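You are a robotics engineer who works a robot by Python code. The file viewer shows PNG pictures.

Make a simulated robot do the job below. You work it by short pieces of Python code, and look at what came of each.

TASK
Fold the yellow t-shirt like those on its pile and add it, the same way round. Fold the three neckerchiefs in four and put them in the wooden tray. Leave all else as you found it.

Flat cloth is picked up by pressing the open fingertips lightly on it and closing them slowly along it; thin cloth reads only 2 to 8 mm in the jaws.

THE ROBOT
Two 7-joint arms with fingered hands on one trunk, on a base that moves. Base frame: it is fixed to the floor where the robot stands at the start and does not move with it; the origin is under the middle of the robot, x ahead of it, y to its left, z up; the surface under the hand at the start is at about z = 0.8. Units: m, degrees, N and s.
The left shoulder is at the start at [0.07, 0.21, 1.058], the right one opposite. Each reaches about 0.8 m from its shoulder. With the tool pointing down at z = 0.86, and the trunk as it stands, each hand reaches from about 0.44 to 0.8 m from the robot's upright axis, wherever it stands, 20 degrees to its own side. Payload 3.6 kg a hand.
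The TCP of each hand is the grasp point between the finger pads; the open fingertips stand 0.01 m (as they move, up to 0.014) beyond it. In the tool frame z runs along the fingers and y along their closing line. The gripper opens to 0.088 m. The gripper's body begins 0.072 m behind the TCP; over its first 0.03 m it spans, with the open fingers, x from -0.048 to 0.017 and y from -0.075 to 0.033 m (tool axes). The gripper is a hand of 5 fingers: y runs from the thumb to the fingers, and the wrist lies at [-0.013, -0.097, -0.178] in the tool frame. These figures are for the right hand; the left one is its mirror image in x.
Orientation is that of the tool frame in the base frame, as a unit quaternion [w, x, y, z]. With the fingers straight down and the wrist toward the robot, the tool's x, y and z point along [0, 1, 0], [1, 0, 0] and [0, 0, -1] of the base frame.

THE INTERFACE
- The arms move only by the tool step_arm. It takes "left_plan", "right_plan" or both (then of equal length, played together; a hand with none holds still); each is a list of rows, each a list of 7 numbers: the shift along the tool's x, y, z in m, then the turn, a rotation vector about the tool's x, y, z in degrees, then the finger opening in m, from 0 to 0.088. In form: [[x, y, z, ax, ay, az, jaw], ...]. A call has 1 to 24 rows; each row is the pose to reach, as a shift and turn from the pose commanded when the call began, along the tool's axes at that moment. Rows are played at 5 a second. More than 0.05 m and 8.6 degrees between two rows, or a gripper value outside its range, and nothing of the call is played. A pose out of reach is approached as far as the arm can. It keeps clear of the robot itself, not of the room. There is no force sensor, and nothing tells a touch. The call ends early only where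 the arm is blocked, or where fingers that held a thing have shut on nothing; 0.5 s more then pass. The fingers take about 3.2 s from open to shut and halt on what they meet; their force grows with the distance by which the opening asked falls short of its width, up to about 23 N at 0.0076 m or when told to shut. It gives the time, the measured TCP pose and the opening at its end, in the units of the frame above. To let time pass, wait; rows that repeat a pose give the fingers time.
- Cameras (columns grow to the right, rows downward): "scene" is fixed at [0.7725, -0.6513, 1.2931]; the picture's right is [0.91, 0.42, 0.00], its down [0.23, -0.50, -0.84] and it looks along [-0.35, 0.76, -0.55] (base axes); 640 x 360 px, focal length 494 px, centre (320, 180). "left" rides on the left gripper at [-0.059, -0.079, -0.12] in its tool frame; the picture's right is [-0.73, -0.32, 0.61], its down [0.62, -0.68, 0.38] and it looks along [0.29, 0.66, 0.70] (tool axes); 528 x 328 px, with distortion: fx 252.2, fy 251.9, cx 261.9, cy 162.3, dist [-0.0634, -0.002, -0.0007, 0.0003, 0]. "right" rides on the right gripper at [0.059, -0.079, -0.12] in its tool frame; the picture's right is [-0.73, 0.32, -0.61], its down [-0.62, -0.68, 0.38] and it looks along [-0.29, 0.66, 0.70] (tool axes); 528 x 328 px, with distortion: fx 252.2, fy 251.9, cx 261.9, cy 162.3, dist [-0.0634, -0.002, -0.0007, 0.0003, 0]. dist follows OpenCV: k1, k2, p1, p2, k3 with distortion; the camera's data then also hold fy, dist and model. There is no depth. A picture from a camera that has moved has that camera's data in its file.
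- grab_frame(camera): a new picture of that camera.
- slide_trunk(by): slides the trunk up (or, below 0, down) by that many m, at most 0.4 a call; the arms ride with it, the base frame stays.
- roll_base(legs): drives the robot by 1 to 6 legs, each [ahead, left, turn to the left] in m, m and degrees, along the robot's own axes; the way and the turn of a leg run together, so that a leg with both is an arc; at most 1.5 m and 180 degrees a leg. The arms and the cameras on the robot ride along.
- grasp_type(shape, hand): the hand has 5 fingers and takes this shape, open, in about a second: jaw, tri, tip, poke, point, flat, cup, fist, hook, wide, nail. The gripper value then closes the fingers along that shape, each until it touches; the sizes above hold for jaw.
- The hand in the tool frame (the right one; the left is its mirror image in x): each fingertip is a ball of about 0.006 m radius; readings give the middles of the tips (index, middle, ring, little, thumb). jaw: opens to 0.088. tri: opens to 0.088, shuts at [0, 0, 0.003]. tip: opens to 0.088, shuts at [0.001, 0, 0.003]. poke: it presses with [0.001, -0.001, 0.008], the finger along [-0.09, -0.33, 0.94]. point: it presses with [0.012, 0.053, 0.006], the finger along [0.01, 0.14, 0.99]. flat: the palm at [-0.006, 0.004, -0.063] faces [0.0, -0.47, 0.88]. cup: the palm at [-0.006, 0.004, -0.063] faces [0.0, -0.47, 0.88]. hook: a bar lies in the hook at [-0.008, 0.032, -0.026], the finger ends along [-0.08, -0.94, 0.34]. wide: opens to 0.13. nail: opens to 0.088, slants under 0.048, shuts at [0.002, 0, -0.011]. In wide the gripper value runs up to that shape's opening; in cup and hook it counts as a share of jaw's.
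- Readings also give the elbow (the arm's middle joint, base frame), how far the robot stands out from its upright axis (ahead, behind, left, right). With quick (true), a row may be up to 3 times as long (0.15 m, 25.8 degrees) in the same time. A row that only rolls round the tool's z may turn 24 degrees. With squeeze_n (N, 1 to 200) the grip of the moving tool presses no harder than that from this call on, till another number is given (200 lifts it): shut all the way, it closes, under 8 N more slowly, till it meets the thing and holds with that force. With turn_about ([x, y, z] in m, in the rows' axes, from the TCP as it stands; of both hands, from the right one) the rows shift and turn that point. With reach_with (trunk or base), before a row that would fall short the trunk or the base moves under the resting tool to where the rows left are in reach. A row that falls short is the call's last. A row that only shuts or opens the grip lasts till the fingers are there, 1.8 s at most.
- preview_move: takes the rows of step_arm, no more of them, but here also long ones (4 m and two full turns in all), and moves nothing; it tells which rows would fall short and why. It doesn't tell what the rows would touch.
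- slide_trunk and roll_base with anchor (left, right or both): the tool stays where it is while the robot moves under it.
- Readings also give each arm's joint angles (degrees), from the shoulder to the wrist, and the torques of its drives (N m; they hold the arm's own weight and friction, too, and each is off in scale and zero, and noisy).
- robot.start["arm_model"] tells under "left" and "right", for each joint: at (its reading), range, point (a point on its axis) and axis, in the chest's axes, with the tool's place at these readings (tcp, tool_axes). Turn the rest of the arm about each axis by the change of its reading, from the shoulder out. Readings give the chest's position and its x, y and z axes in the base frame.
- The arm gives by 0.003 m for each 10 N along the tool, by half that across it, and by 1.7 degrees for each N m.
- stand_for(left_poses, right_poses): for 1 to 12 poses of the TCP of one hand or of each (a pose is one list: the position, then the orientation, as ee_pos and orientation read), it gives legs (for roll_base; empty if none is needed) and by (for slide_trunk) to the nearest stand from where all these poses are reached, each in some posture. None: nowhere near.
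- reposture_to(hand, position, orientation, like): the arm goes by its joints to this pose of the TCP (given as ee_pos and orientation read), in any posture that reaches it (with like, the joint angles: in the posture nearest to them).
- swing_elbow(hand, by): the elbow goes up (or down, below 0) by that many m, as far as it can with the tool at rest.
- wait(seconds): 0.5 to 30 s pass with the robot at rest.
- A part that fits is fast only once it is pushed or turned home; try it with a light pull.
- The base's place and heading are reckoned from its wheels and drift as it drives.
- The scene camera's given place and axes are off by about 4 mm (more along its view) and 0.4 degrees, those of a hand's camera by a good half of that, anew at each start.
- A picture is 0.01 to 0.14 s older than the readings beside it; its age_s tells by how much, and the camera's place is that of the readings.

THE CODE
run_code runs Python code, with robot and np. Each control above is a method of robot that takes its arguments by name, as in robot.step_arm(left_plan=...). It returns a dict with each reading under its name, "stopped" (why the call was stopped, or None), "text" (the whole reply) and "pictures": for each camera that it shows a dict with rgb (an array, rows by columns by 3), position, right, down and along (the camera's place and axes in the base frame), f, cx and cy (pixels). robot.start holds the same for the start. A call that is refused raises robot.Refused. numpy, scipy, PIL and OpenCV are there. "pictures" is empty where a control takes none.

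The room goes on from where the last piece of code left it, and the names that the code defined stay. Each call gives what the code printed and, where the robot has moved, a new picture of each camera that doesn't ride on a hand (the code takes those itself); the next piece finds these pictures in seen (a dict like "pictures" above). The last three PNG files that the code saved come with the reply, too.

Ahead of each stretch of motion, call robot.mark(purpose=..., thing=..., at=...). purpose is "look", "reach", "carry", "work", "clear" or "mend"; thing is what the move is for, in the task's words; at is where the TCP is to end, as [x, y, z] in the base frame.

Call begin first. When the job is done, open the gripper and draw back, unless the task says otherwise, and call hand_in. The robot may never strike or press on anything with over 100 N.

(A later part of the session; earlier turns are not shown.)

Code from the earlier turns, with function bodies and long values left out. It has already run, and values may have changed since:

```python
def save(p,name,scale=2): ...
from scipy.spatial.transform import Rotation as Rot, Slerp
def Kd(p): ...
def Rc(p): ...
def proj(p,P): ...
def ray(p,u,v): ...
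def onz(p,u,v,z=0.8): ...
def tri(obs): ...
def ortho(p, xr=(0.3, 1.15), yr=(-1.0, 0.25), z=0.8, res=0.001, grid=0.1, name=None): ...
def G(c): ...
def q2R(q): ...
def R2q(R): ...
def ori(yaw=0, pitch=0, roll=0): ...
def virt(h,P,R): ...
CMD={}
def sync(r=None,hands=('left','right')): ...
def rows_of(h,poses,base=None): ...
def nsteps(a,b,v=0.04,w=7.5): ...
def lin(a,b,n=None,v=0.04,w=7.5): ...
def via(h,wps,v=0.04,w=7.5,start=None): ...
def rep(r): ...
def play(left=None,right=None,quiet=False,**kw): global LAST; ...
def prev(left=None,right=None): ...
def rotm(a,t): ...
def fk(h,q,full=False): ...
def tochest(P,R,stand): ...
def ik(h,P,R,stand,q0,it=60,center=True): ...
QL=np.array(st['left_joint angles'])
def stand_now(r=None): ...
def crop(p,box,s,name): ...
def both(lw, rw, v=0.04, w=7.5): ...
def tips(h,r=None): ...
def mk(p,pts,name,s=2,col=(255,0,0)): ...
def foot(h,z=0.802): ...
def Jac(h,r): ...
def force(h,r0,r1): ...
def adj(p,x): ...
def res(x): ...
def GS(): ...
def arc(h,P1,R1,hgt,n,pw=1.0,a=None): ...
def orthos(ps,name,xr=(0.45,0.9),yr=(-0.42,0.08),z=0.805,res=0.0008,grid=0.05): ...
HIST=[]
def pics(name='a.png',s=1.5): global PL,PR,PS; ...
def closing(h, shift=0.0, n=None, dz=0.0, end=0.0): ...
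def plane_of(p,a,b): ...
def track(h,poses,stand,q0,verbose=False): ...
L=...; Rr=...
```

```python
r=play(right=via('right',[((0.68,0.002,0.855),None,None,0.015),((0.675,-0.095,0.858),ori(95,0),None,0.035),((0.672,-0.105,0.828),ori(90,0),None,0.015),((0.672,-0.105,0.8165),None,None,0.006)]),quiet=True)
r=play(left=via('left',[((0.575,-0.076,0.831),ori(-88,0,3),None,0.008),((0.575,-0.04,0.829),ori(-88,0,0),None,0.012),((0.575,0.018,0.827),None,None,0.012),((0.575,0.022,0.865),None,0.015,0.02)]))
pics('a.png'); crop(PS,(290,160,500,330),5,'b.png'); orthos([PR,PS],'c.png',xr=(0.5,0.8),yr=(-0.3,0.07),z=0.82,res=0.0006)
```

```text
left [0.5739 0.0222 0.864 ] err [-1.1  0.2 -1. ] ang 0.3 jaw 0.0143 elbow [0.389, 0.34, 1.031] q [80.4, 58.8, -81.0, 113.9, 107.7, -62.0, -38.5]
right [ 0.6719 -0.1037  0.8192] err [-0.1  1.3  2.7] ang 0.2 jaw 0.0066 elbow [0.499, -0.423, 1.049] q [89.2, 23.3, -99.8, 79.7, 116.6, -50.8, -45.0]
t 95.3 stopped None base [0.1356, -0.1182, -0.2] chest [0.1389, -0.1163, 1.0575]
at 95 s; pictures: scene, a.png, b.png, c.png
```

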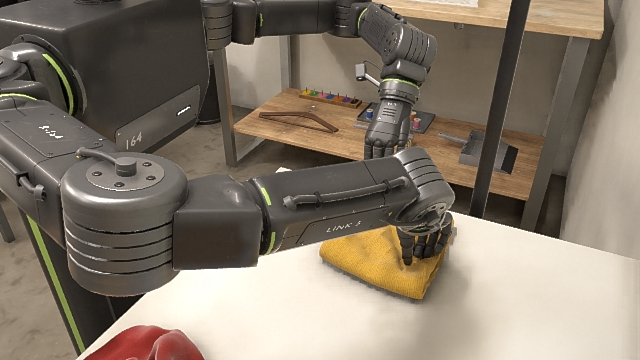

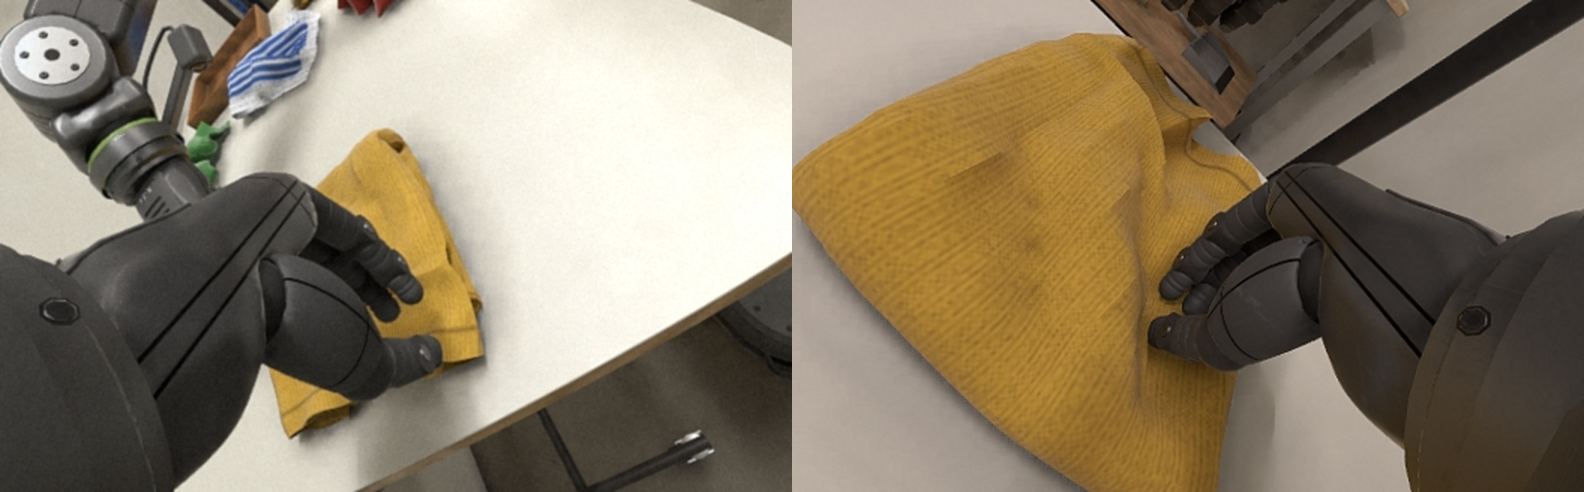

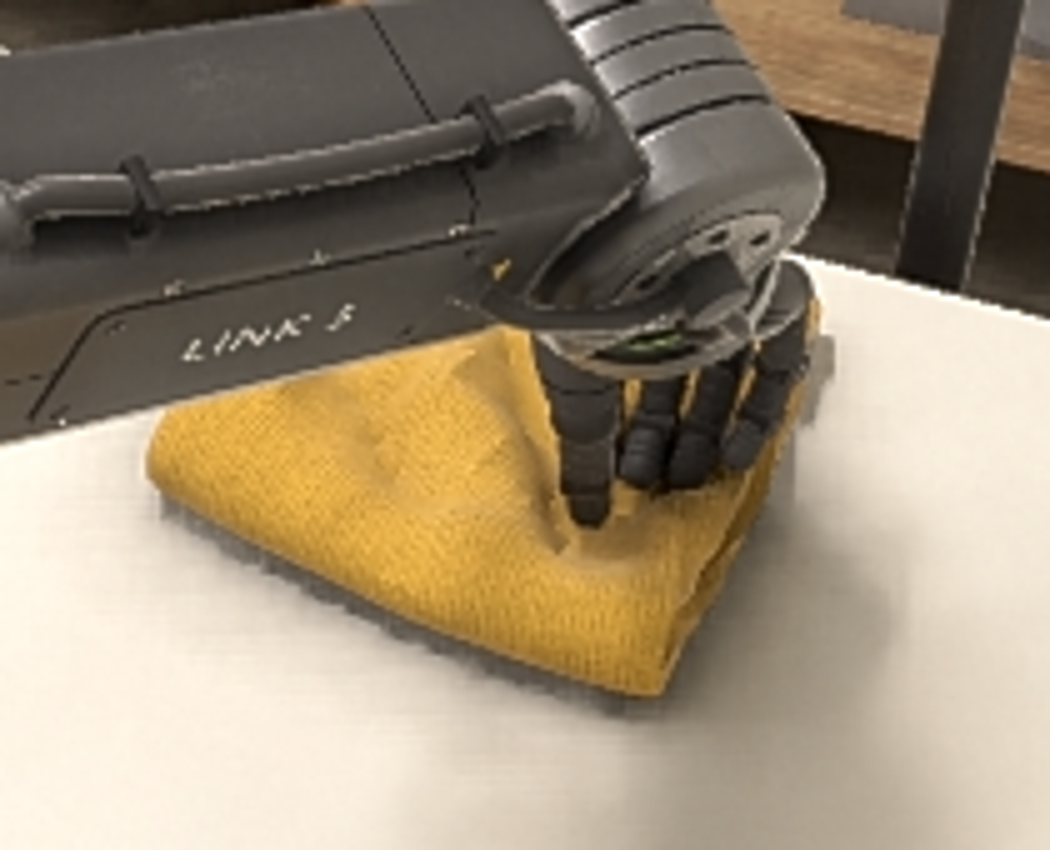

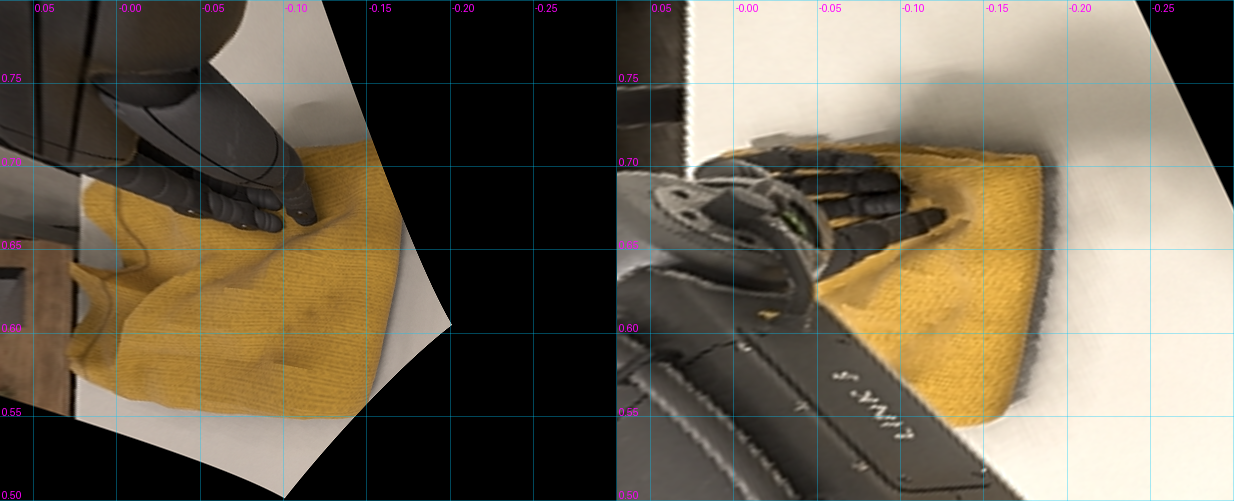

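```python
def pair(c,th,sep=0.118,toeL=-15,toeR=32,pitch=0,z=None):
    # c centre, th = yaw of the packet's forward direction
    lat=np.array([-np.sin(np.radians(th)),np.cos(np.radians(th)),0]); c=np.array(c,float)
    out=[]
    for sg,toe in ((1,toeL),(-1,toeR)):
        R=Rot.from_rotvec(-lat*np.radians(pitch))*ori(th+toe)
        out.append((c+sg*lat*sep/2,R))
    return out
print(pair((0.5,0,0.9),0,pitch=20)[0][1].apply([0,0,1]))
sn=stand_now()
for dz in (0,0.06,0.12):
    s=(sn[0],sn[1],sn[2],sn[3]+dz); print('dz',dz)
    seq=[pair((0.63,-0.16,0.87),-92),pair((0.63,-0.16,0.815),-92,pitch=-5),pair((0.625,-0.12,0.90),-80),pair((0.62,-0.11,0.98),-55),pair((0.62,-0.12,1.04),-25,pitch=10),pair((0.64,-0.12,1.07),0,pitch=15)]
    a=track('left',[p[0] for p in seq],s,[82,17,-88,70,120,-70,-70]); b=track('right',[p[1] for p in seq],s,[110,-5,-125,95,95,-75,145])
    print(' L',['%.3f/%.0f'%(o[1],o[3]) for o in a]); print(' R',['%.3f/%.0f'%(o[1],o[3]) for o in b])
for s in [(-0.05,-0.70,0,1.118),(-0.05,-0.70,0,1.18),(-0.08,-0.70,0,1.18),(0.0,-0.70,0,1.18)]:
    print(s)
    seq=[pair((0.58,-0.704,1.07),0,pitch=15),pair((0.55,-0.704,1.0),0,pitch=15),pair((0.46,-0.704,0.92),0,pitch=20),pair((0.41,-0.704,0.85),0,pitch=25),pair((0.38,-0.704,0.88),0,pitch=15)]
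    a=track('left',[p[0] for p in seq],s,QL); b=track('right',[p[1] for p in seq],s,QL)
    print(' L',['%.3f/%.0f'%(o[1],o[3]) for o in a]); print(' R',['%.3f/%.0f'%(o[1],o[3]) for o in b])
for i in (-9,-8,-7,-6,-5,-1):
    pl,pr,_=HIST[i]
    zs=np.arange(0.8,2,0.02)
    for nm,p,xy in (('L sees right pole',pl,(0.733,-0.85)),('R sees left pole',pr,(0.733,0.101))):
        uv=proj(p,[(xy[0],xy[1],z) for z in zs]); ok=(uv[:,0]>0)&(uv[:,0]<528)&(uv[:,1]>0)&(uv[:,1]<328)
        print(i,nm,zs[ok].max() if ok.any() else None)
```

```text
[ 3.42020143e-01 -2.77555756e-17 -9.39692621e-01]
dz 0
 L ['0.000/8', '0.000/9', '0.000/13', '0.000/19', '0.000/22', '0.000/13']
 R ['0.000/7', '0.000/8', '0.000/7', '0.000/9', '0.000/10', '0.000/18']
dz 0.06
 L ['0.000/11', '0.000/12', '0.000/16', '0.000/22', '0.000/24', '0.000/13']
 R ['0.000/7', '0.000/6', '0.000/8', '0.000/10', '0.000/11', '0.000/20']
dz 0.12
 L ['0.000/13', '0.000/13', '0.000/18', '0.000/25', '0.000/25', '0.000/12']
 R ['0.000/5', '0.000/2', '0.000/6', '0.000/9', '0.000/10', '0.000/19']
(-0.05, -0.7, 0, 1.118)
 L ['0.000/20', '0.000/19', '0.000/8', '0.000/0', '0.000/1']
 R ['0.000/26', '0.000/26', '0.000/19', '0.000/12', '0.000/7']
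(-0.05, -0.7, 0, 1.18)
 L ['0.000/21', '0.000/19', '0.000/7', '0.000/9', '0.000/2']
 R ['0.000/28', '0.000/27', '0.000/21', '0.000/20', '0.000/12']
(-0.08, -0.7, 0, 1.18)
 L ['0.000/23', '0.000/21', '0.000/11', '0.000/12', '0.000/1']
 R ['0.000/30', '0.000/30', '0.000/24', '0.000/25', '0.000/16']
(0.0, -0.7, 0, 1.18)
 L ['0.000/18', '0.000/15', '0.000/0', '0.000/12', '0.000/5']
 R ['0.000/25', '0.000/24', '0.000/12', '0.000/12', '0.000/4']
-9 L sees right pole 0.9600000000000002
-9 R sees left pole 0.8600000000000001
-8 L sees right pole 0.9600000000000002
-8 R sees left pole 0.8600000000000001
-7 L sees right pole 1.2200000000000004
-7 R sees left pole 1.0200000000000002
-6 L sees right pole 1.2400000000000004
-6 R sees left pole 0.9400000000000002
-5 L sees right pole 0.9800000000000002
-5 R sees left pole 1.0200000000000002
-1 L sees right pole 0.9000000000000001
-1 R sees left pole 0.9800000000000002
at 95 s; pictures: none, as the robot has not moved
```

```python
def spheres(h,P,R,j):
    S_=[((-0.012,0.012+j/2,-0.025),0.028),((0,-0.015-j*0.4,-0.03),0.017),((-0.013,0.005,-0.075),0.038),((-0.013,-0.035,-0.10),0.04),((-0.013,-0.07,-0.14),0.047),((-0.013,-0.097,-0.178),0.05),((-0.013,-0.13,-0.222),0.06),((0.062,-0.088,-0.13),0.026)]
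    C=np.array([s[0] for s in S_]); r=np.array([s[1] for s in S_])
    if h=='left': C=C*[-1,1,1]
    return np.array(P)+R.apply(C),r
def clear(left=None,right=None):
    L=list(left or [CMD['left']]); Rr=list(right or [CMD['right']]); n=max(len(L),len(Rr)); L+=[L[-1]]*(n-len(L)); Rr+=[Rr[-1]]*(n-len(Rr))
    dh=[];dp=[];dw=[]
    for a,b in zip(L,Rr):
        Ca,ra=spheres('left',*a); Cb,rb=spheres('right',*b)
        dh.append((np.linalg.norm(Ca[:,None]-Cb[None],axis=2)-ra[:,None]-rb[None]).min())
        C=np.vstack([Ca,Cb]); r=np.concatenate([ra,rb])
        dp.append(min((np.linalg.norm(C[:,:2]-p,axis=1)-r-0.015).min() for p in ((0.733,0.101),(0.733,-0.85))))
        dw.append((0.975-C[:,0]-r).min())
    print('clear: hands %.3f (row %d) poles %.3f (row %d) wall %.3f'%(min(dh),np.argmin(dh),min(dp),np.argmin(dp),min(dw)))
robot.mark(purpose='reach',thing='folded yellow t-shirt, at its fold',at=[0.688,-0.16,0.87])
L,Rr=both([((0.578,0.015,0.88),None,0.02,0.025),((0.622,-0.06,0.89),ori(-95),0.035),((0.688,-0.160,0.875),ori(-107),0.052)],
          [((0.672,-0.11,0.868),ori(82),0.015),((0.62,-0.23,0.885),ori(10),0.035),((0.573,-0.150,0.875),ori(-62),0.052)],w=8.3)
clear(L,Rr); prev(L,Rr)
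```

```text
clear: hands 0.016 (row 19) poles 0.012 (row 13) wall 0.177
every row is in reach
left fingertips at the last pose, as now bent (base frame): [[0.679, -0.171, 0.872], [0.692, -0.175, 0.872], [0.706, -0.18, 0.875], [0.718, -0.185, 0.885], [0.692, -0.147, 0.872]]
right fingertips at the last pose, as now bent (base frame): [[0.582, -0.156, 0.871], [0.57, -0.162, 0.872], [0.557, -0.169, 0.875], [0.547, -0.177, 0.886], [0.568, -0.141, 0.872]]
at 95 s; pictures: scene
```

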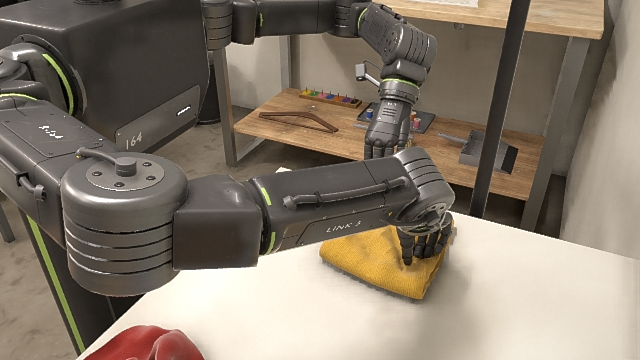

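```python
L,Rr=both([((0.576,0.008,0.88),None,0.02,0.025),((0.615,-0.10,0.89),ori(-93),0.035),((0.688,-0.160,0.875),ori(-107),0.052)],
          [((0.672,-0.125,0.868),ori(82),0.015),((0.615,-0.255,0.885),ori(10),0.035),((0.573,-0.150,0.875),ori(-58),0.052)],w=8.3)
clear(L,Rr)
r=play(L,Rr)
pics('a.png'); crop(PS,(290,160,500,330),5,'b.png'); orthos([PL,PR,PS],'c.png',xr=(0.5,0.8),yr=(-0.3,0.07),z=0.815,res=0.0006)
```

```text
clear: hands 0.014 (row 16) poles 0.038 (row 14) wall 0.177
left [ 0.6877 -0.1606  0.8747] err [-0.3 -0.6 -0.3] ang 0.1 jaw 0.0514 elbow [0.513, 0.13, 1.045] q [87.1, 12.4, -85.1, 61.8, 117.3, -73.1, -61.7]
right [ 0.573  -0.1491  0.8747] err [ 0.   0.9 -0.3] ang 0.2 jaw 0.0522 elbow [0.454, -0.295, 1.237] q [129.3, -1.8, -128.0, 109.4, 102.7, -78.8, 151.6]
t 100.2 stopped None base [0.1356, -0.1182, -0.2] chest [0.1401, -0.1169, 1.0575]
at 100 s; pictures: scene, a.png, b.png, c.png
```

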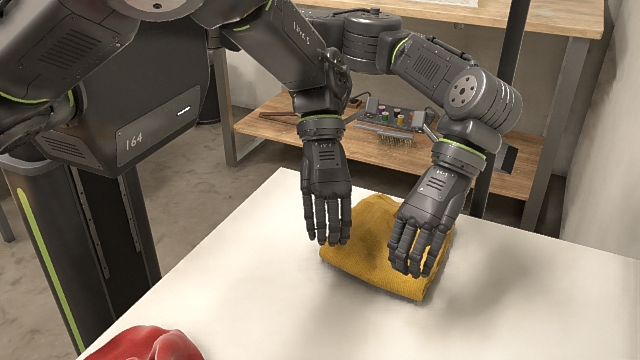

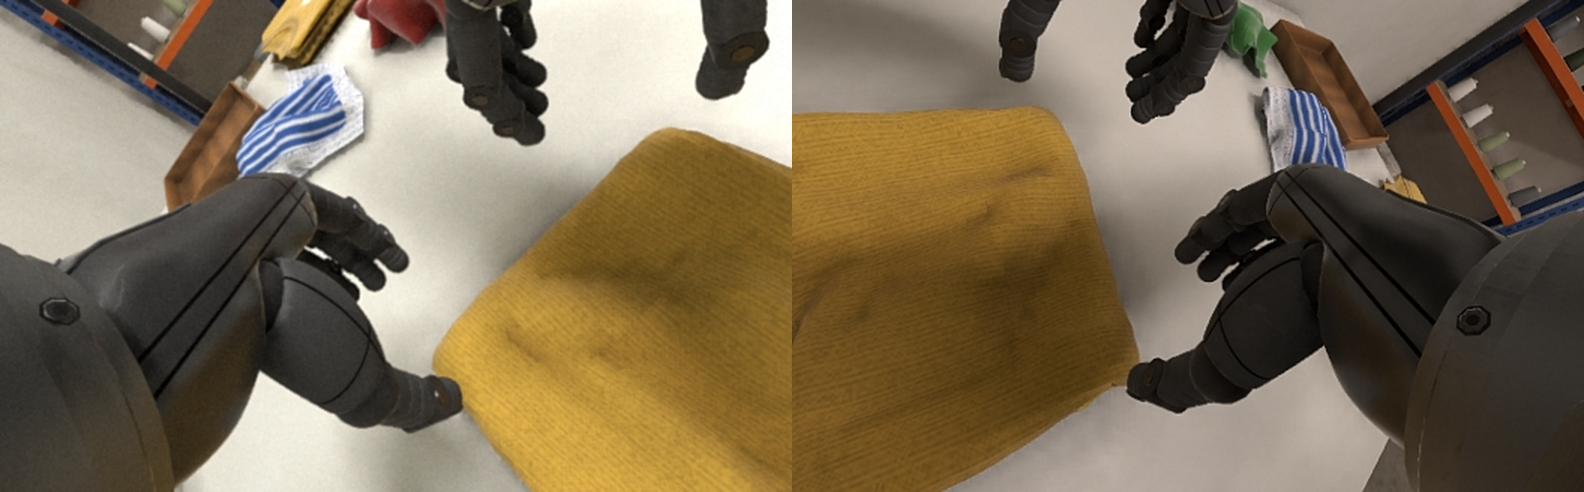

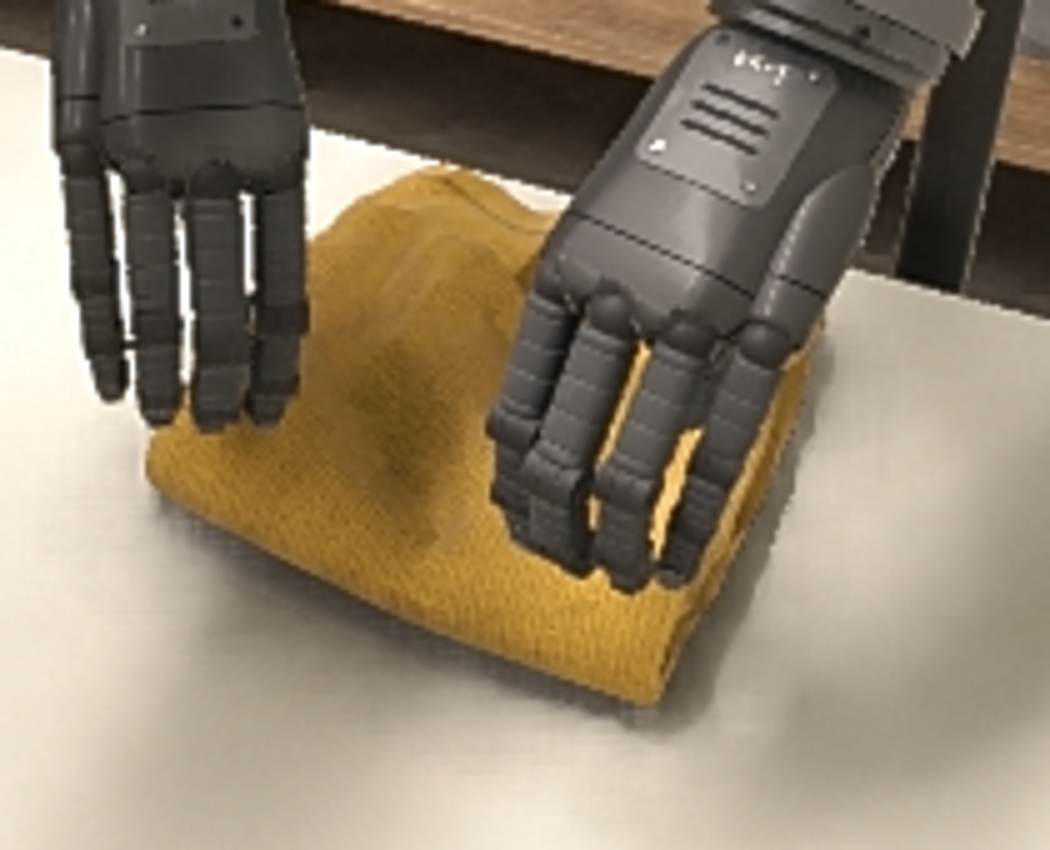

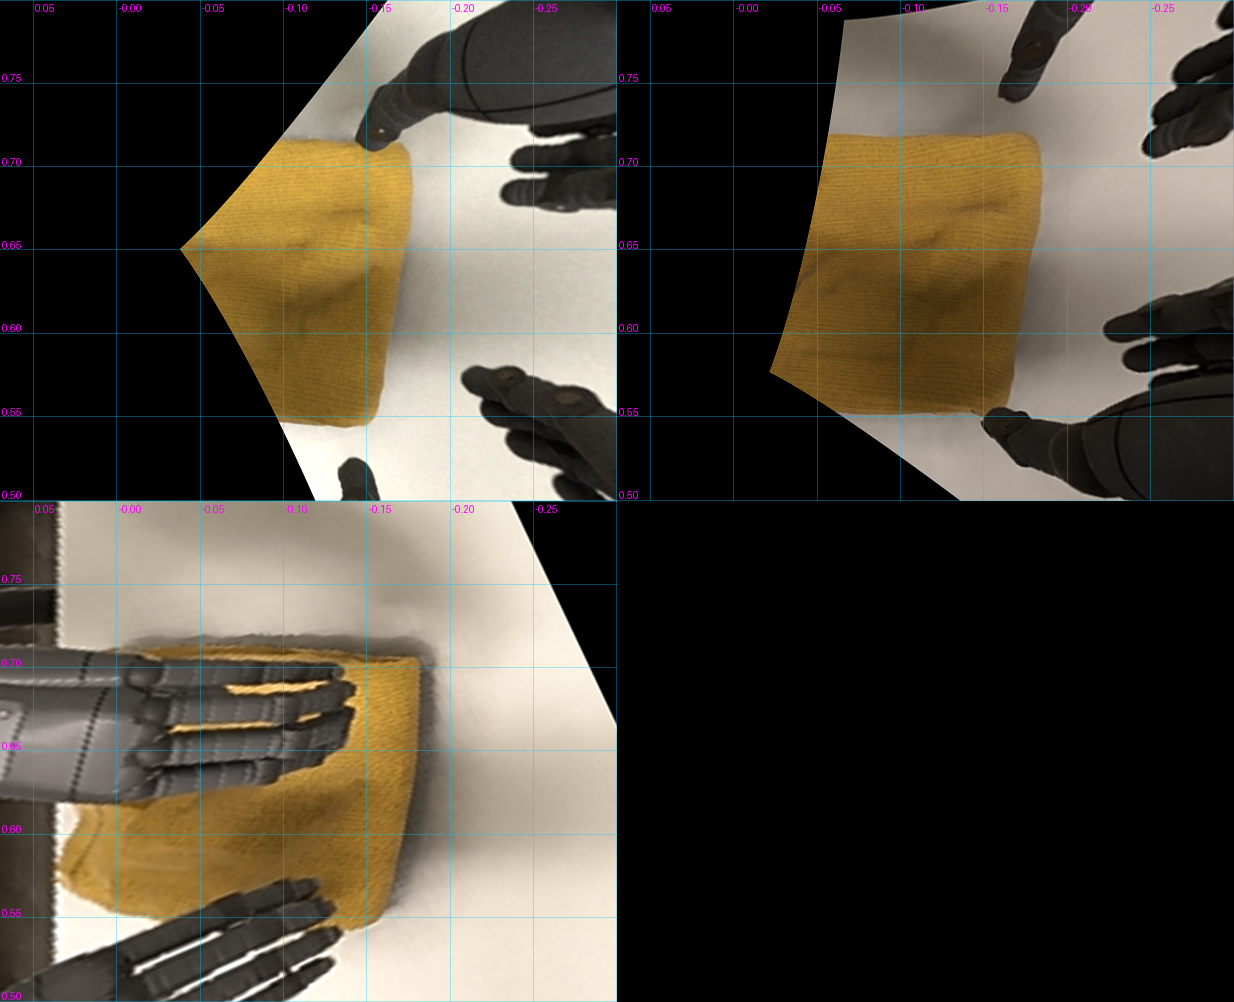

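```python
L,Rr=both([((0.687,-0.160,0.835),ori(-106,-6),0.052,0.02),((0.687,-0.160,0.8125),None,None,0.008)],[((0.580,-0.149,0.835),ori(-58,-6),0.052),((0.580,-0.149,0.8125),None,None)])
clear(L,Rr); prev(L,Rr)
r=play(L,Rr)
pics('a.png'); crop(PS,(290,160,500,330),5,'b.png')
```

```text
clear: hands 0.005 (row 2) poles 0.073 (row 0) wall 0.180
every row is in reach
left fingertips at the last pose, as now bent (base frame): [[0.673, -0.189, 0.806], [0.687, -0.193, 0.806], [0.701, -0.199, 0.809], [0.712, -0.204, 0.819], [0.696, -0.13, 0.813]]
right fingertips at the last pose, as now bent (base frame): [[0.601, -0.172, 0.805], [0.588, -0.18, 0.806], [0.577, -0.188, 0.809], [0.568, -0.197, 0.82], [0.562, -0.122, 0.813]]
left [ 0.6864 -0.1612  0.8132] err [-0.6 -1.2  0.7] ang 0.3 jaw 0.0518 elbow [0.512, 0.117, 1.025] q [83.5, 10.1, -90.1, 60.6, 112.1, -69.0, -61.4]
right [ 0.5794 -0.1478  0.8138] err [-0.6  1.2  1.3] ang 0.1 jaw 0.0522 elbow [0.48, -0.302, 1.198] q [120.3, -0.8, -131.8, 107.2, 96.8, -71.8, 153.5]
t 102.0 stopped None base [0.1356, -0.1182, -0.2] chest [0.1394, -0.1169, 1.0598]
at 102 s; pictures: scene, a.png, b.png
```

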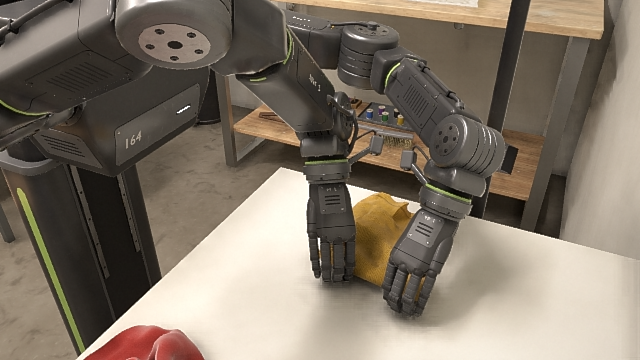

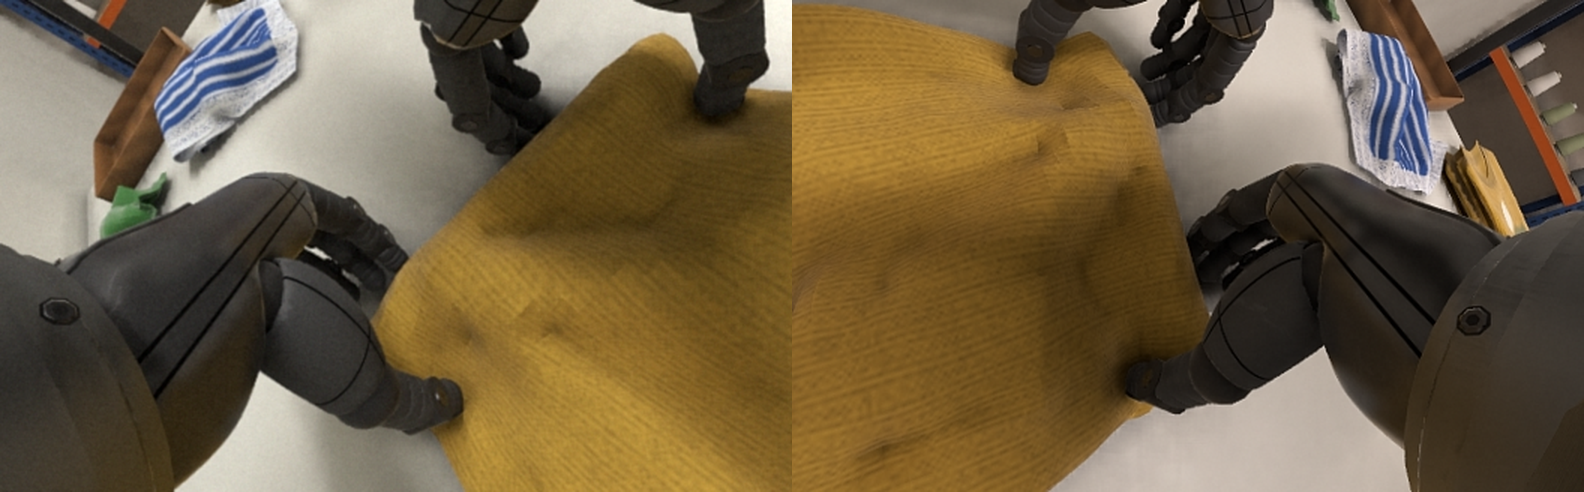

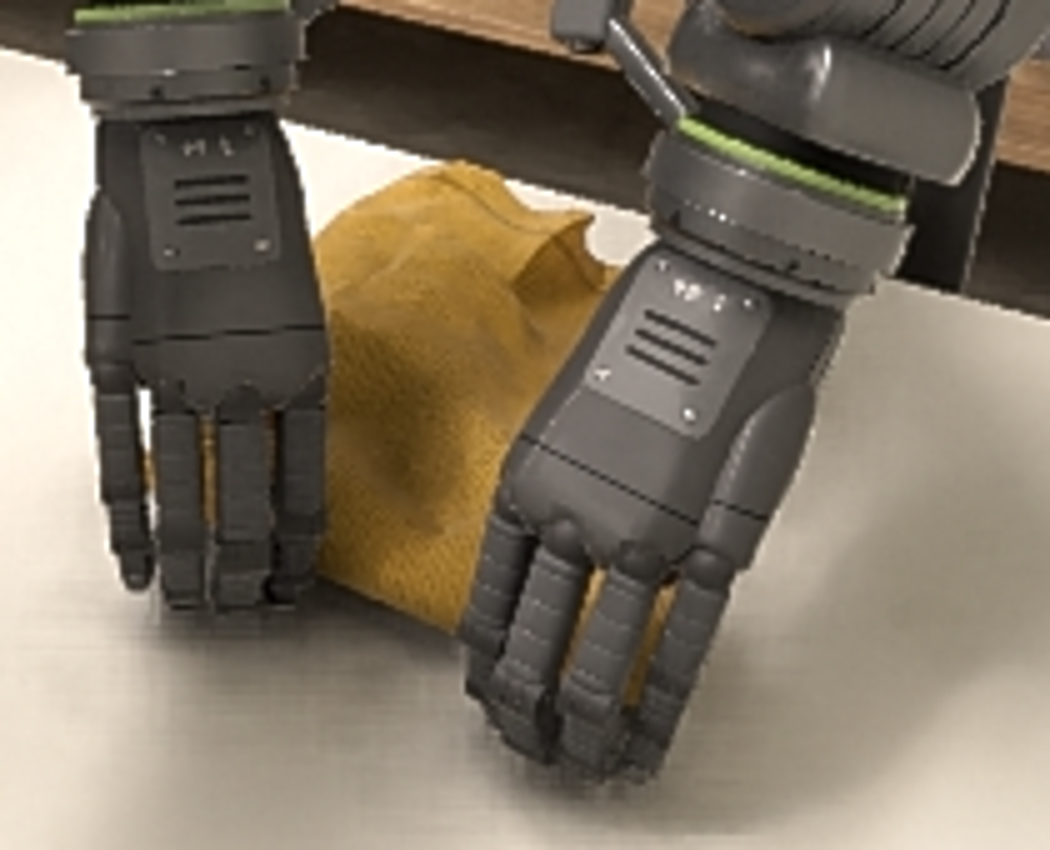

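```python
robot.mark(purpose='carry',thing='folded yellow t-shirt, to its pile',at=[0.41,-0.645,0.85])
r=play(closing('left',-0.018),closing('right',-0.018))
for h in ('left','right'): print(r[h+'_fingertips'],tips(h)[[0,4]].round(3))
pics('a.png'); crop(PS,(290,160,500,330),5,'b.png')
```

```text
left [ 0.691  -0.1441  0.8153] err [-0.9 -1.3  0.9] ang 0.5 jaw 0.0098 elbow [0.511, 0.129, 1.024] q [83.6, 12.3, -89.3, 61.3, 112.4, -70.3, -62.5]
right [ 0.5707 -0.133   0.8148] err [0.2 0.8 0.4] ang 0.1 jaw 0.0098 elbow [0.484, -0.299, 1.188] q [118.4, -1.2, -128.1, 106.7, 96.3, -75.7, 155.1]
t 105.3 stopped None base [0.1356, -0.1182, -0.2] chest [0.1397, -0.1169, 1.0577]
[[-0.0083, 0.0126, 0.0049], [0.009, 0.0122, 0.0029], [0.023, 0.0063, 0.0009], [0.0363, 0.0074, -0.0094], [-0.0046, -0.0041, 0.0001]] [[ 0.68  -0.153  0.809]
 [ 0.688 -0.139  0.816]]
[[0.0036, 0.013, 0.0033], [-0.0092, 0.0112, 0.0033], [-0.0231, 0.0077, 0.0009], [-0.0358, 0.0089, -0.0112], [0.0001, -0.0027, 0.0006]] [[ 0.58  -0.142  0.81 ]
 [ 0.569 -0.131  0.814]]
at 106 s; pictures: scene, a.png, b.png
```

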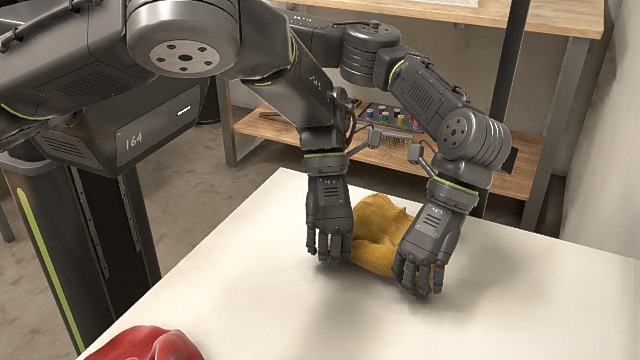

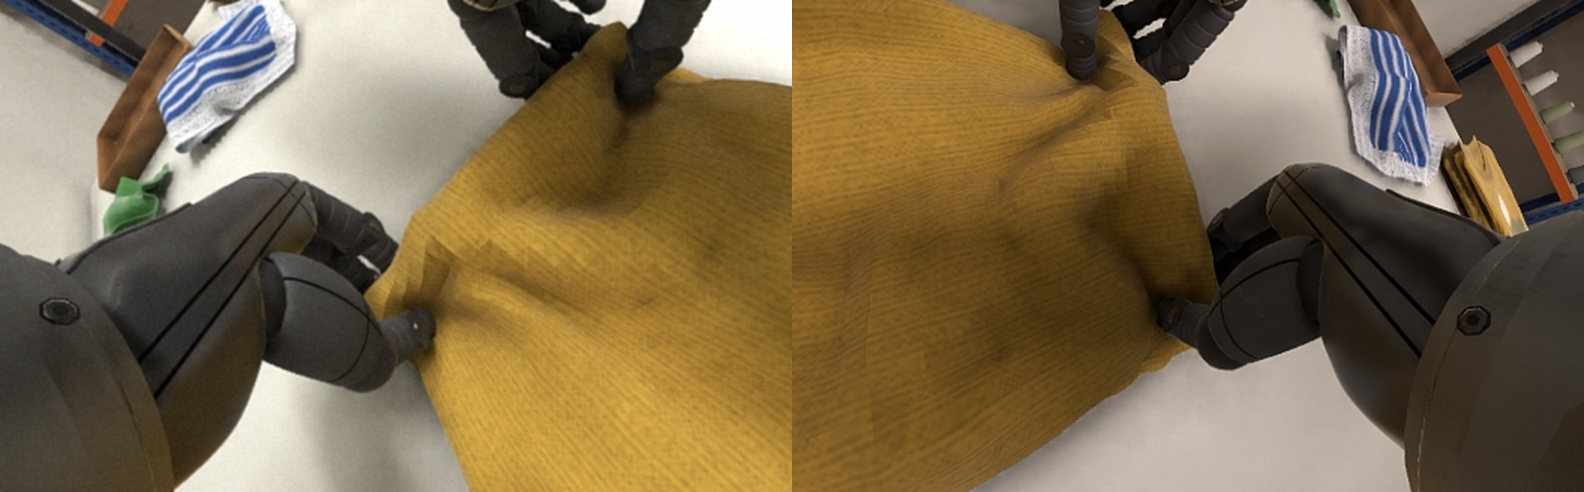

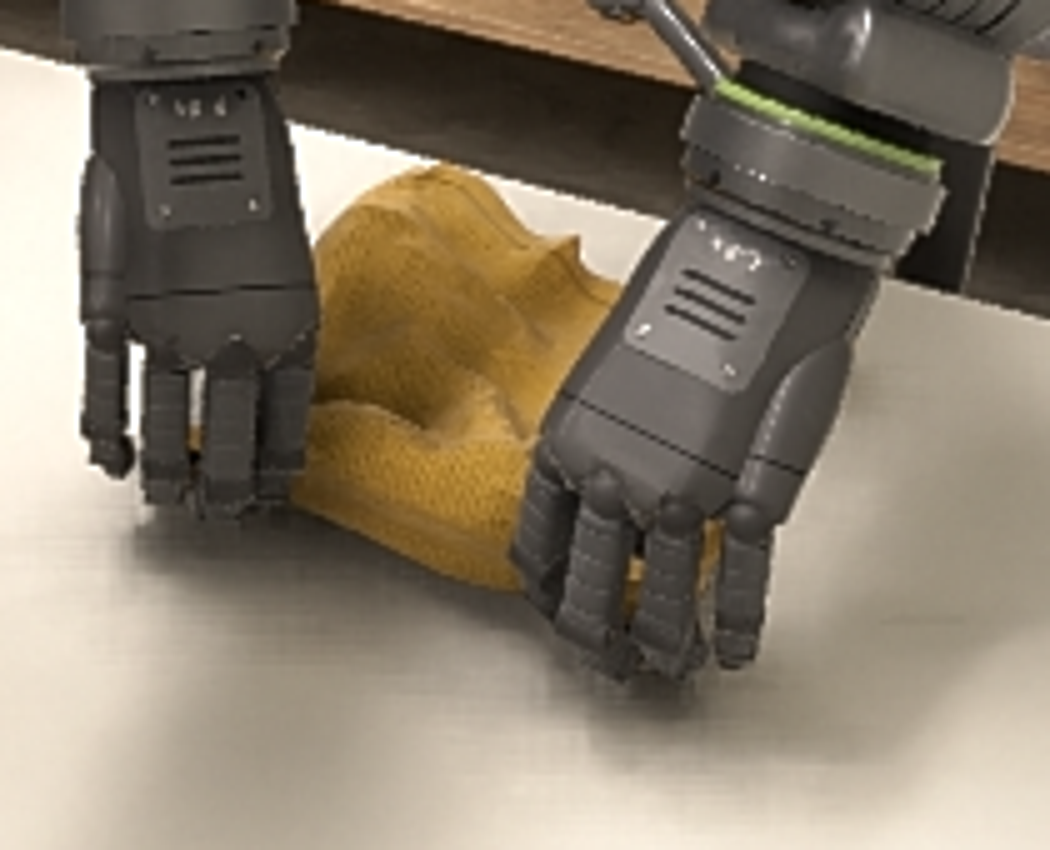

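```python
class Pair:
    def __init__(s):
        s.L,s.R=CMD['left'],CMD['right']; s.c=(s.L[0]+s.R[0])/2
        d=s.L[0]-s.R[0]; s.sep=np.linalg.norm(d[:2]); s.th=np.degrees(np.arctan2(d[1],d[0]))-90
    def at(s,c,th,pitch=0,sep=None,toe=(0,0)):
        lat=np.array([-np.sin(np.radians(th)),np.cos(np.radians(th)),0]); sep=sep or s.sep; out=[]
        for sg,a,t in ((1,s.L,toe[0]),(-1,s.R,toe[1])):
            R=Rot.from_rotvec(-lat*np.radians(pitch))*Rot.from_euler('z',th-s.th+t,degrees=True)*a[1]
            out.append((np.array(c,float)+sg*lat*sep/2,R,a[2]))
        return out
    def path(s,keys,v=0.03,w=6.0):
        # keys: list of (c,th,pitch,sep); first = present
        L=[];Rr=[]
        for k0,k1 in zip(keys[:-1],keys[1:]):
            a=np.array([*k0[0],*k0[1:]],float); b=np.array([*k1[0],*k1[1:]],float)
            n=max(1,int(np.ceil(max(np.linalg.norm(b[:3]-a[:3])/v,np.hypot(b[3]-a[3],b[4]-a[4])/w)-1e-9)))
            for t in np.arange(1,n+1)/n:
                k=a+(b-a)*t; l,r_=s.at(k[:3],k[3],k[4],k[5]); L.append(l); Rr.append(r_)
        return L,Rr
PK=Pair(); print(PK.c,PK.th,PK.sep)
k0=(PK.c,PK.th,0,PK.sep)
k1=((0.629,-0.128,0.87),-90,4,PK.sep); k2=((0.625,-0.11,0.96),-76,8,PK.sep+0.002); k3=((0.625,-0.11,1.03),-55,14,PK.sep+0.002)
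L,Rr=PK.path([k0,k1,k2,k3],v=0.02); clear(L,Rr); prev(L,Rr)
r=play(L,Rr)
pics('a.png'); save(PS,'b.png')
```

```text
[ 0.631224   -0.13830542  0.81438151] -94.22663372932743 0.12175171162849427
clear: hands 0.019 (row 1) poles 0.000 (row 7) wall 0.184
every row is in reach
left fingertips at the last pose, as now bent (base frame): [[0.68, -0.086, 1.027], [0.689, -0.08, 1.028], [0.699, -0.07, 1.03], [0.709, -0.064, 1.042], [0.671, -0.072, 1.029]]
right fingertips at the last pose, as now bent (base frame): [[0.589, -0.14, 1.025], [0.581, -0.157, 1.029], [0.571, -0.168, 1.033], [0.568, -0.178, 1.045], [0.573, -0.139, 1.028]]
left [ 0.6748 -0.074   1.0296] err [-0.9  0.5 -0.4] ang 0.4 jaw 0.0066 elbow [0.455, 0.263, 1.125] q [104.5, 38.9, -85.3, 95.1, 107.5, -58.0, -10.4]
right [ 0.5744 -0.1445  1.0295] err [ 0.1  1.  -0.5] ang 0.2 jaw 0.0038 elbow [0.364, -0.34, 1.322] q [152.0, 6.8, -122.4, 113.6, 103.7, -74.2, 105.1]
t 111.0 stopped None base [0.1356, -0.1182, -0.2] chest [0.1396, -0.1162, 1.058]
at 111 s; pictures: scene, a.png, b.png
```

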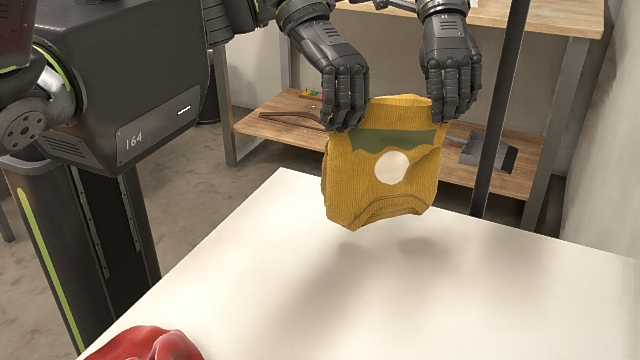

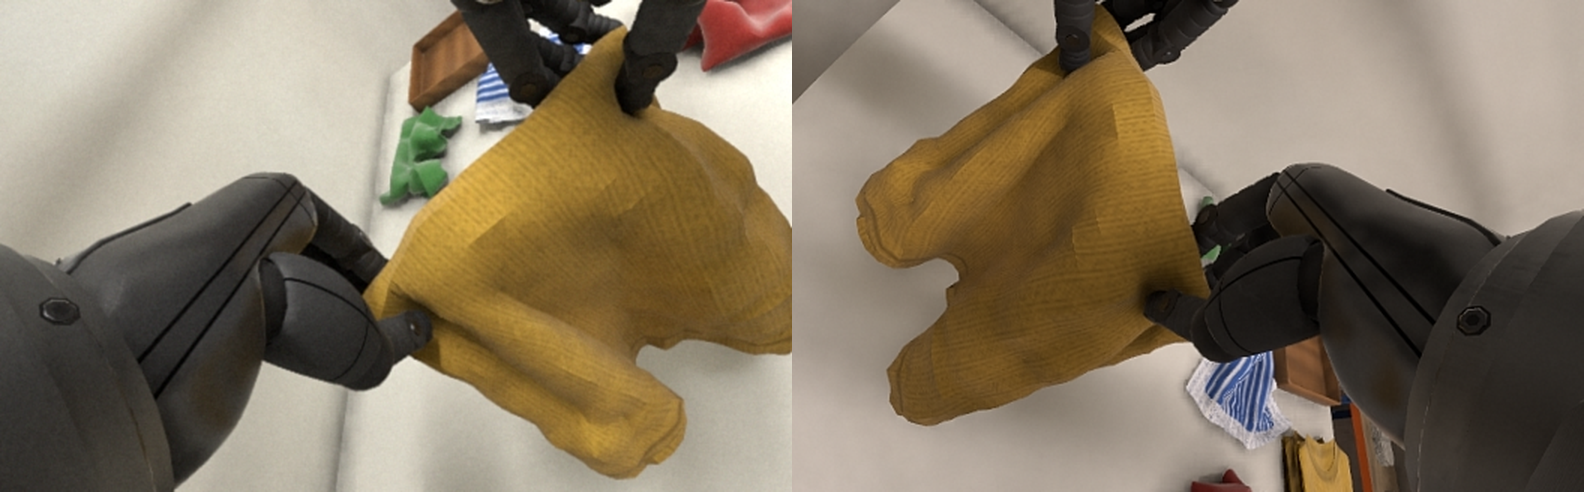

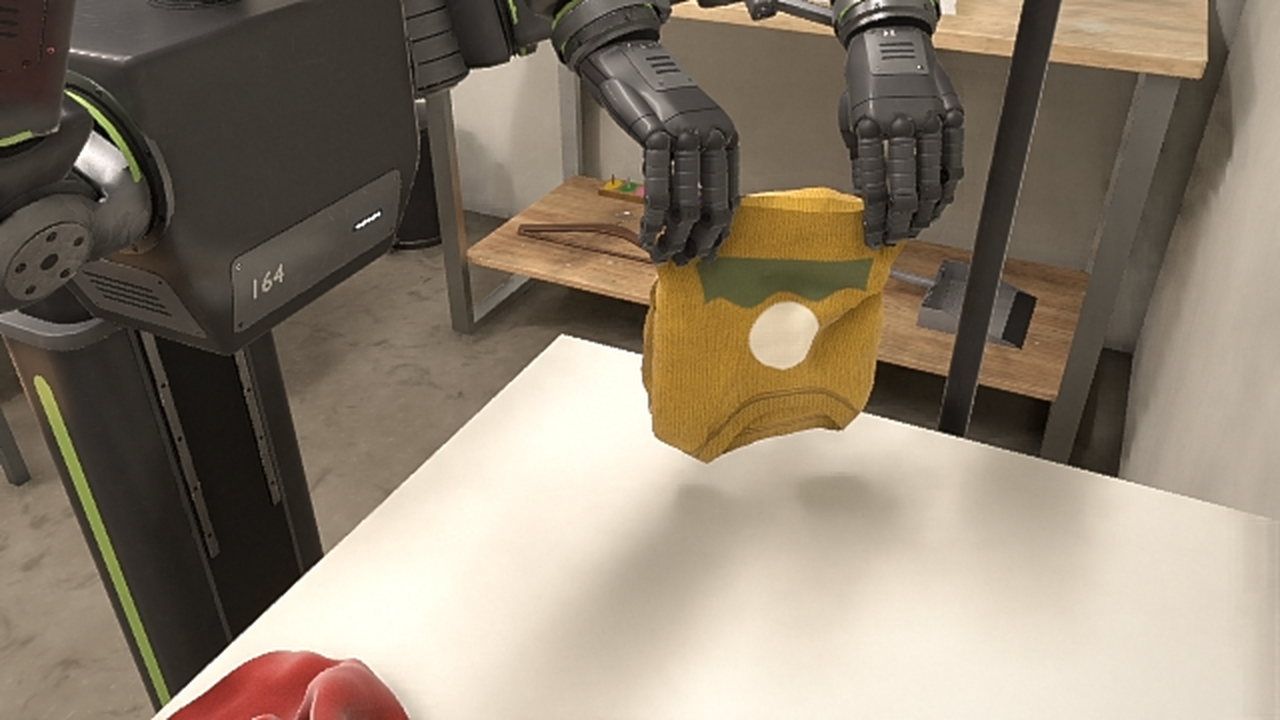

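```python
_play=play
def clear(left=None,right=None,show=True):
    L=list(left or [CMD['left']]); Rr=list(right or [CMD['right']]); n=max(len(L),len(Rr)); L+=[L[-1]]*(n-len(L)); Rr+=[Rr[-1]]*(n-len(Rr))
    dh=[];dp=[];dw=[]
    for a,b in zip(L,Rr):
        Ca,ra=spheres('left',*a); Cb,rb=spheres('right',*b)
        dh.append((np.linalg.norm(Ca[:,None]-Cb[None],axis=2)-ra[:,None]-rb[None]).min())
        C=np.vstack([Ca,Cb]); r=np.concatenate([ra,rb])
        dp.append(min((np.linalg.norm(C[:,:2]-p,axis=1)-r-0.015).min() for p in ((0.733,0.101),(0.733,-0.85))))
        dw.append((0.975-C[:,0]-r).min())
    if show: print('clear: hands %.3f (row %d) poles %.3f (row %d) wall %.3f'%(min(dh),np.argmin(dh),min(dp),np.argmin(dp),min(dw)))
    return min(dh),min(dp),min(dw)
def go(left=None,right=None,hmin=0.003,**kw):
    dh,dp,dw=clear(left,right)
    assert dh>hmin and dp>0.008 and dw>0.005,'too close'
    pl={h:list(p) for h,p in (('left',left),('right',right)) if p}
    n=max(len(p) for p in pl.values())
    for h in pl: pl[h]+= [pl[h][-1]]*(n-len(pl[h]))
    idx=np.unique(np.linspace(0,n-1,min(n,24)).round().astype(int))
    t=robot.preview_move(**{h+'_plan':rows_of(h,[pl[h][i] for i in idx]) for h in pl})['text']
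    assert 'every row is in reach' in t,t
    return play(left,right,**kw)
k4=((0.64,-0.12,1.03),0,18,PK.sep+0.002)
L,Rr=PK.path([k3,k4],w=6.5)
r=go(L,Rr,quiet=True)
r=robot.slide_trunk(by=0.10); LAST=r; sync()
r=robot.roll_base(legs=[[-0.19,-0.585,0]]); LAST=r; sync(); rep(r)
pics('a.png')
```

```text
clear: hands 0.021 (row 2) poles 0.065 (row 0) wall 0.259
left [ 0.4429 -0.652   1.1296] err [0. 0. 0.] ang 0.0 jaw 0.0038 elbow [0.236, -0.339, 1.298] q [123.3, 36.5, -101.6, 120.2, 68.6, -72.7, 77.1]
right [ 0.4418 -0.7755  1.1299] err [0. 0. 0.] ang 0.0 jaw 0.0038 elbow [0.184, -1.077, 1.355] q [141.4, 35.4, -123.8, 118.2, 83.8, -43.5, 49.3]
t 119.7 stopped None base [-0.0613, -0.7082, -0.3] chest [-0.0578, -0.7078, 1.1584]
at 120 s; pictures: scene, a.png
```

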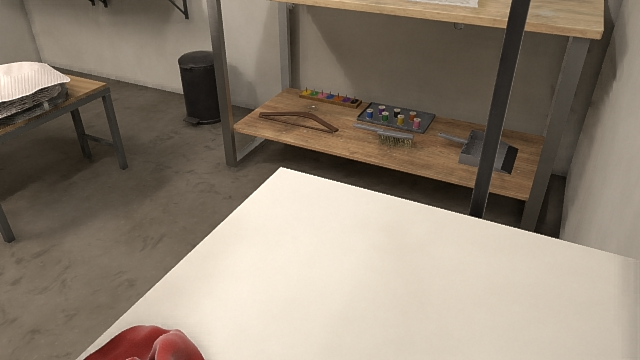

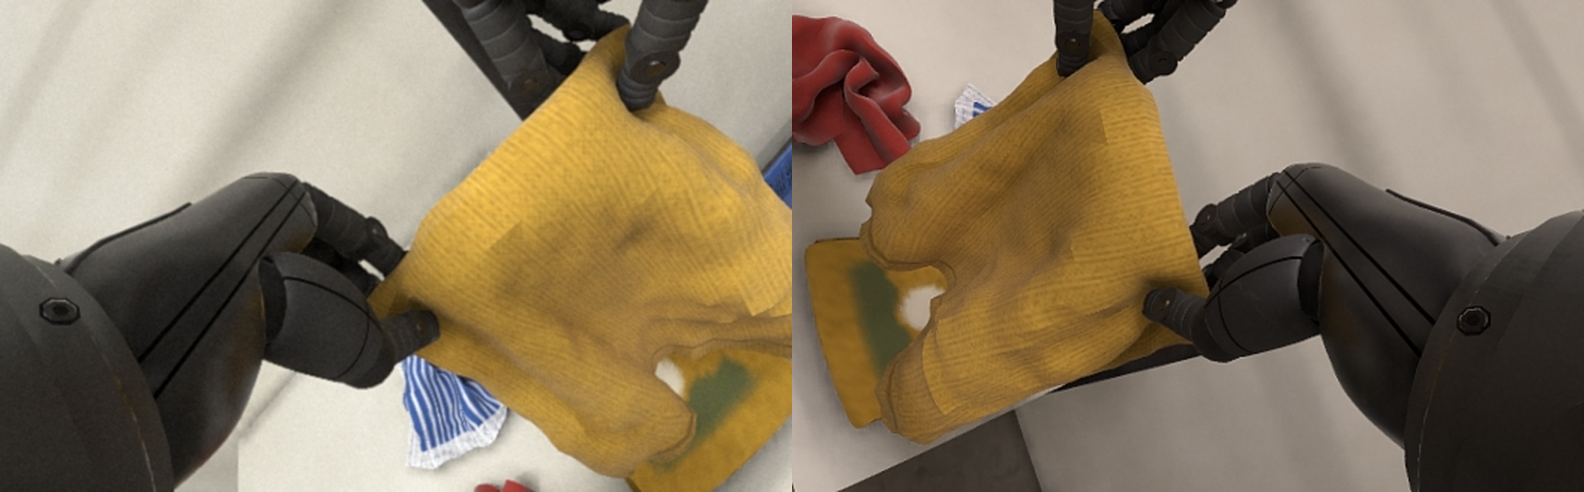

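```python
orthos([PL,PR],'b.png',xr=(0.3,0.7),yr=(-0.9,-0.4),z=0.83)
save(PL,'a.png',2.5); save(PR,'c.png',2.5)
print('notch',tri([(PL,657/1.5,370/1.5),(PR,(945-792)/1.5,280/1.5)]))
print('left lobe',tri([(PL,690/1.5,440/1.5),(PR,(866-792)/1.5,235/1.5)]))
```

```text
notch (array([ 0.43068765, -0.7044565 ,  0.97059611]), [0.005377746968236116, 0.005377746968236082])
left lobe (array([ 0.38090217, -0.68815059,  1.01991186]), [0.0029134088959000383, 0.002913408895900018])
at 120 s; pictures: b.png, a.png, c.png
```

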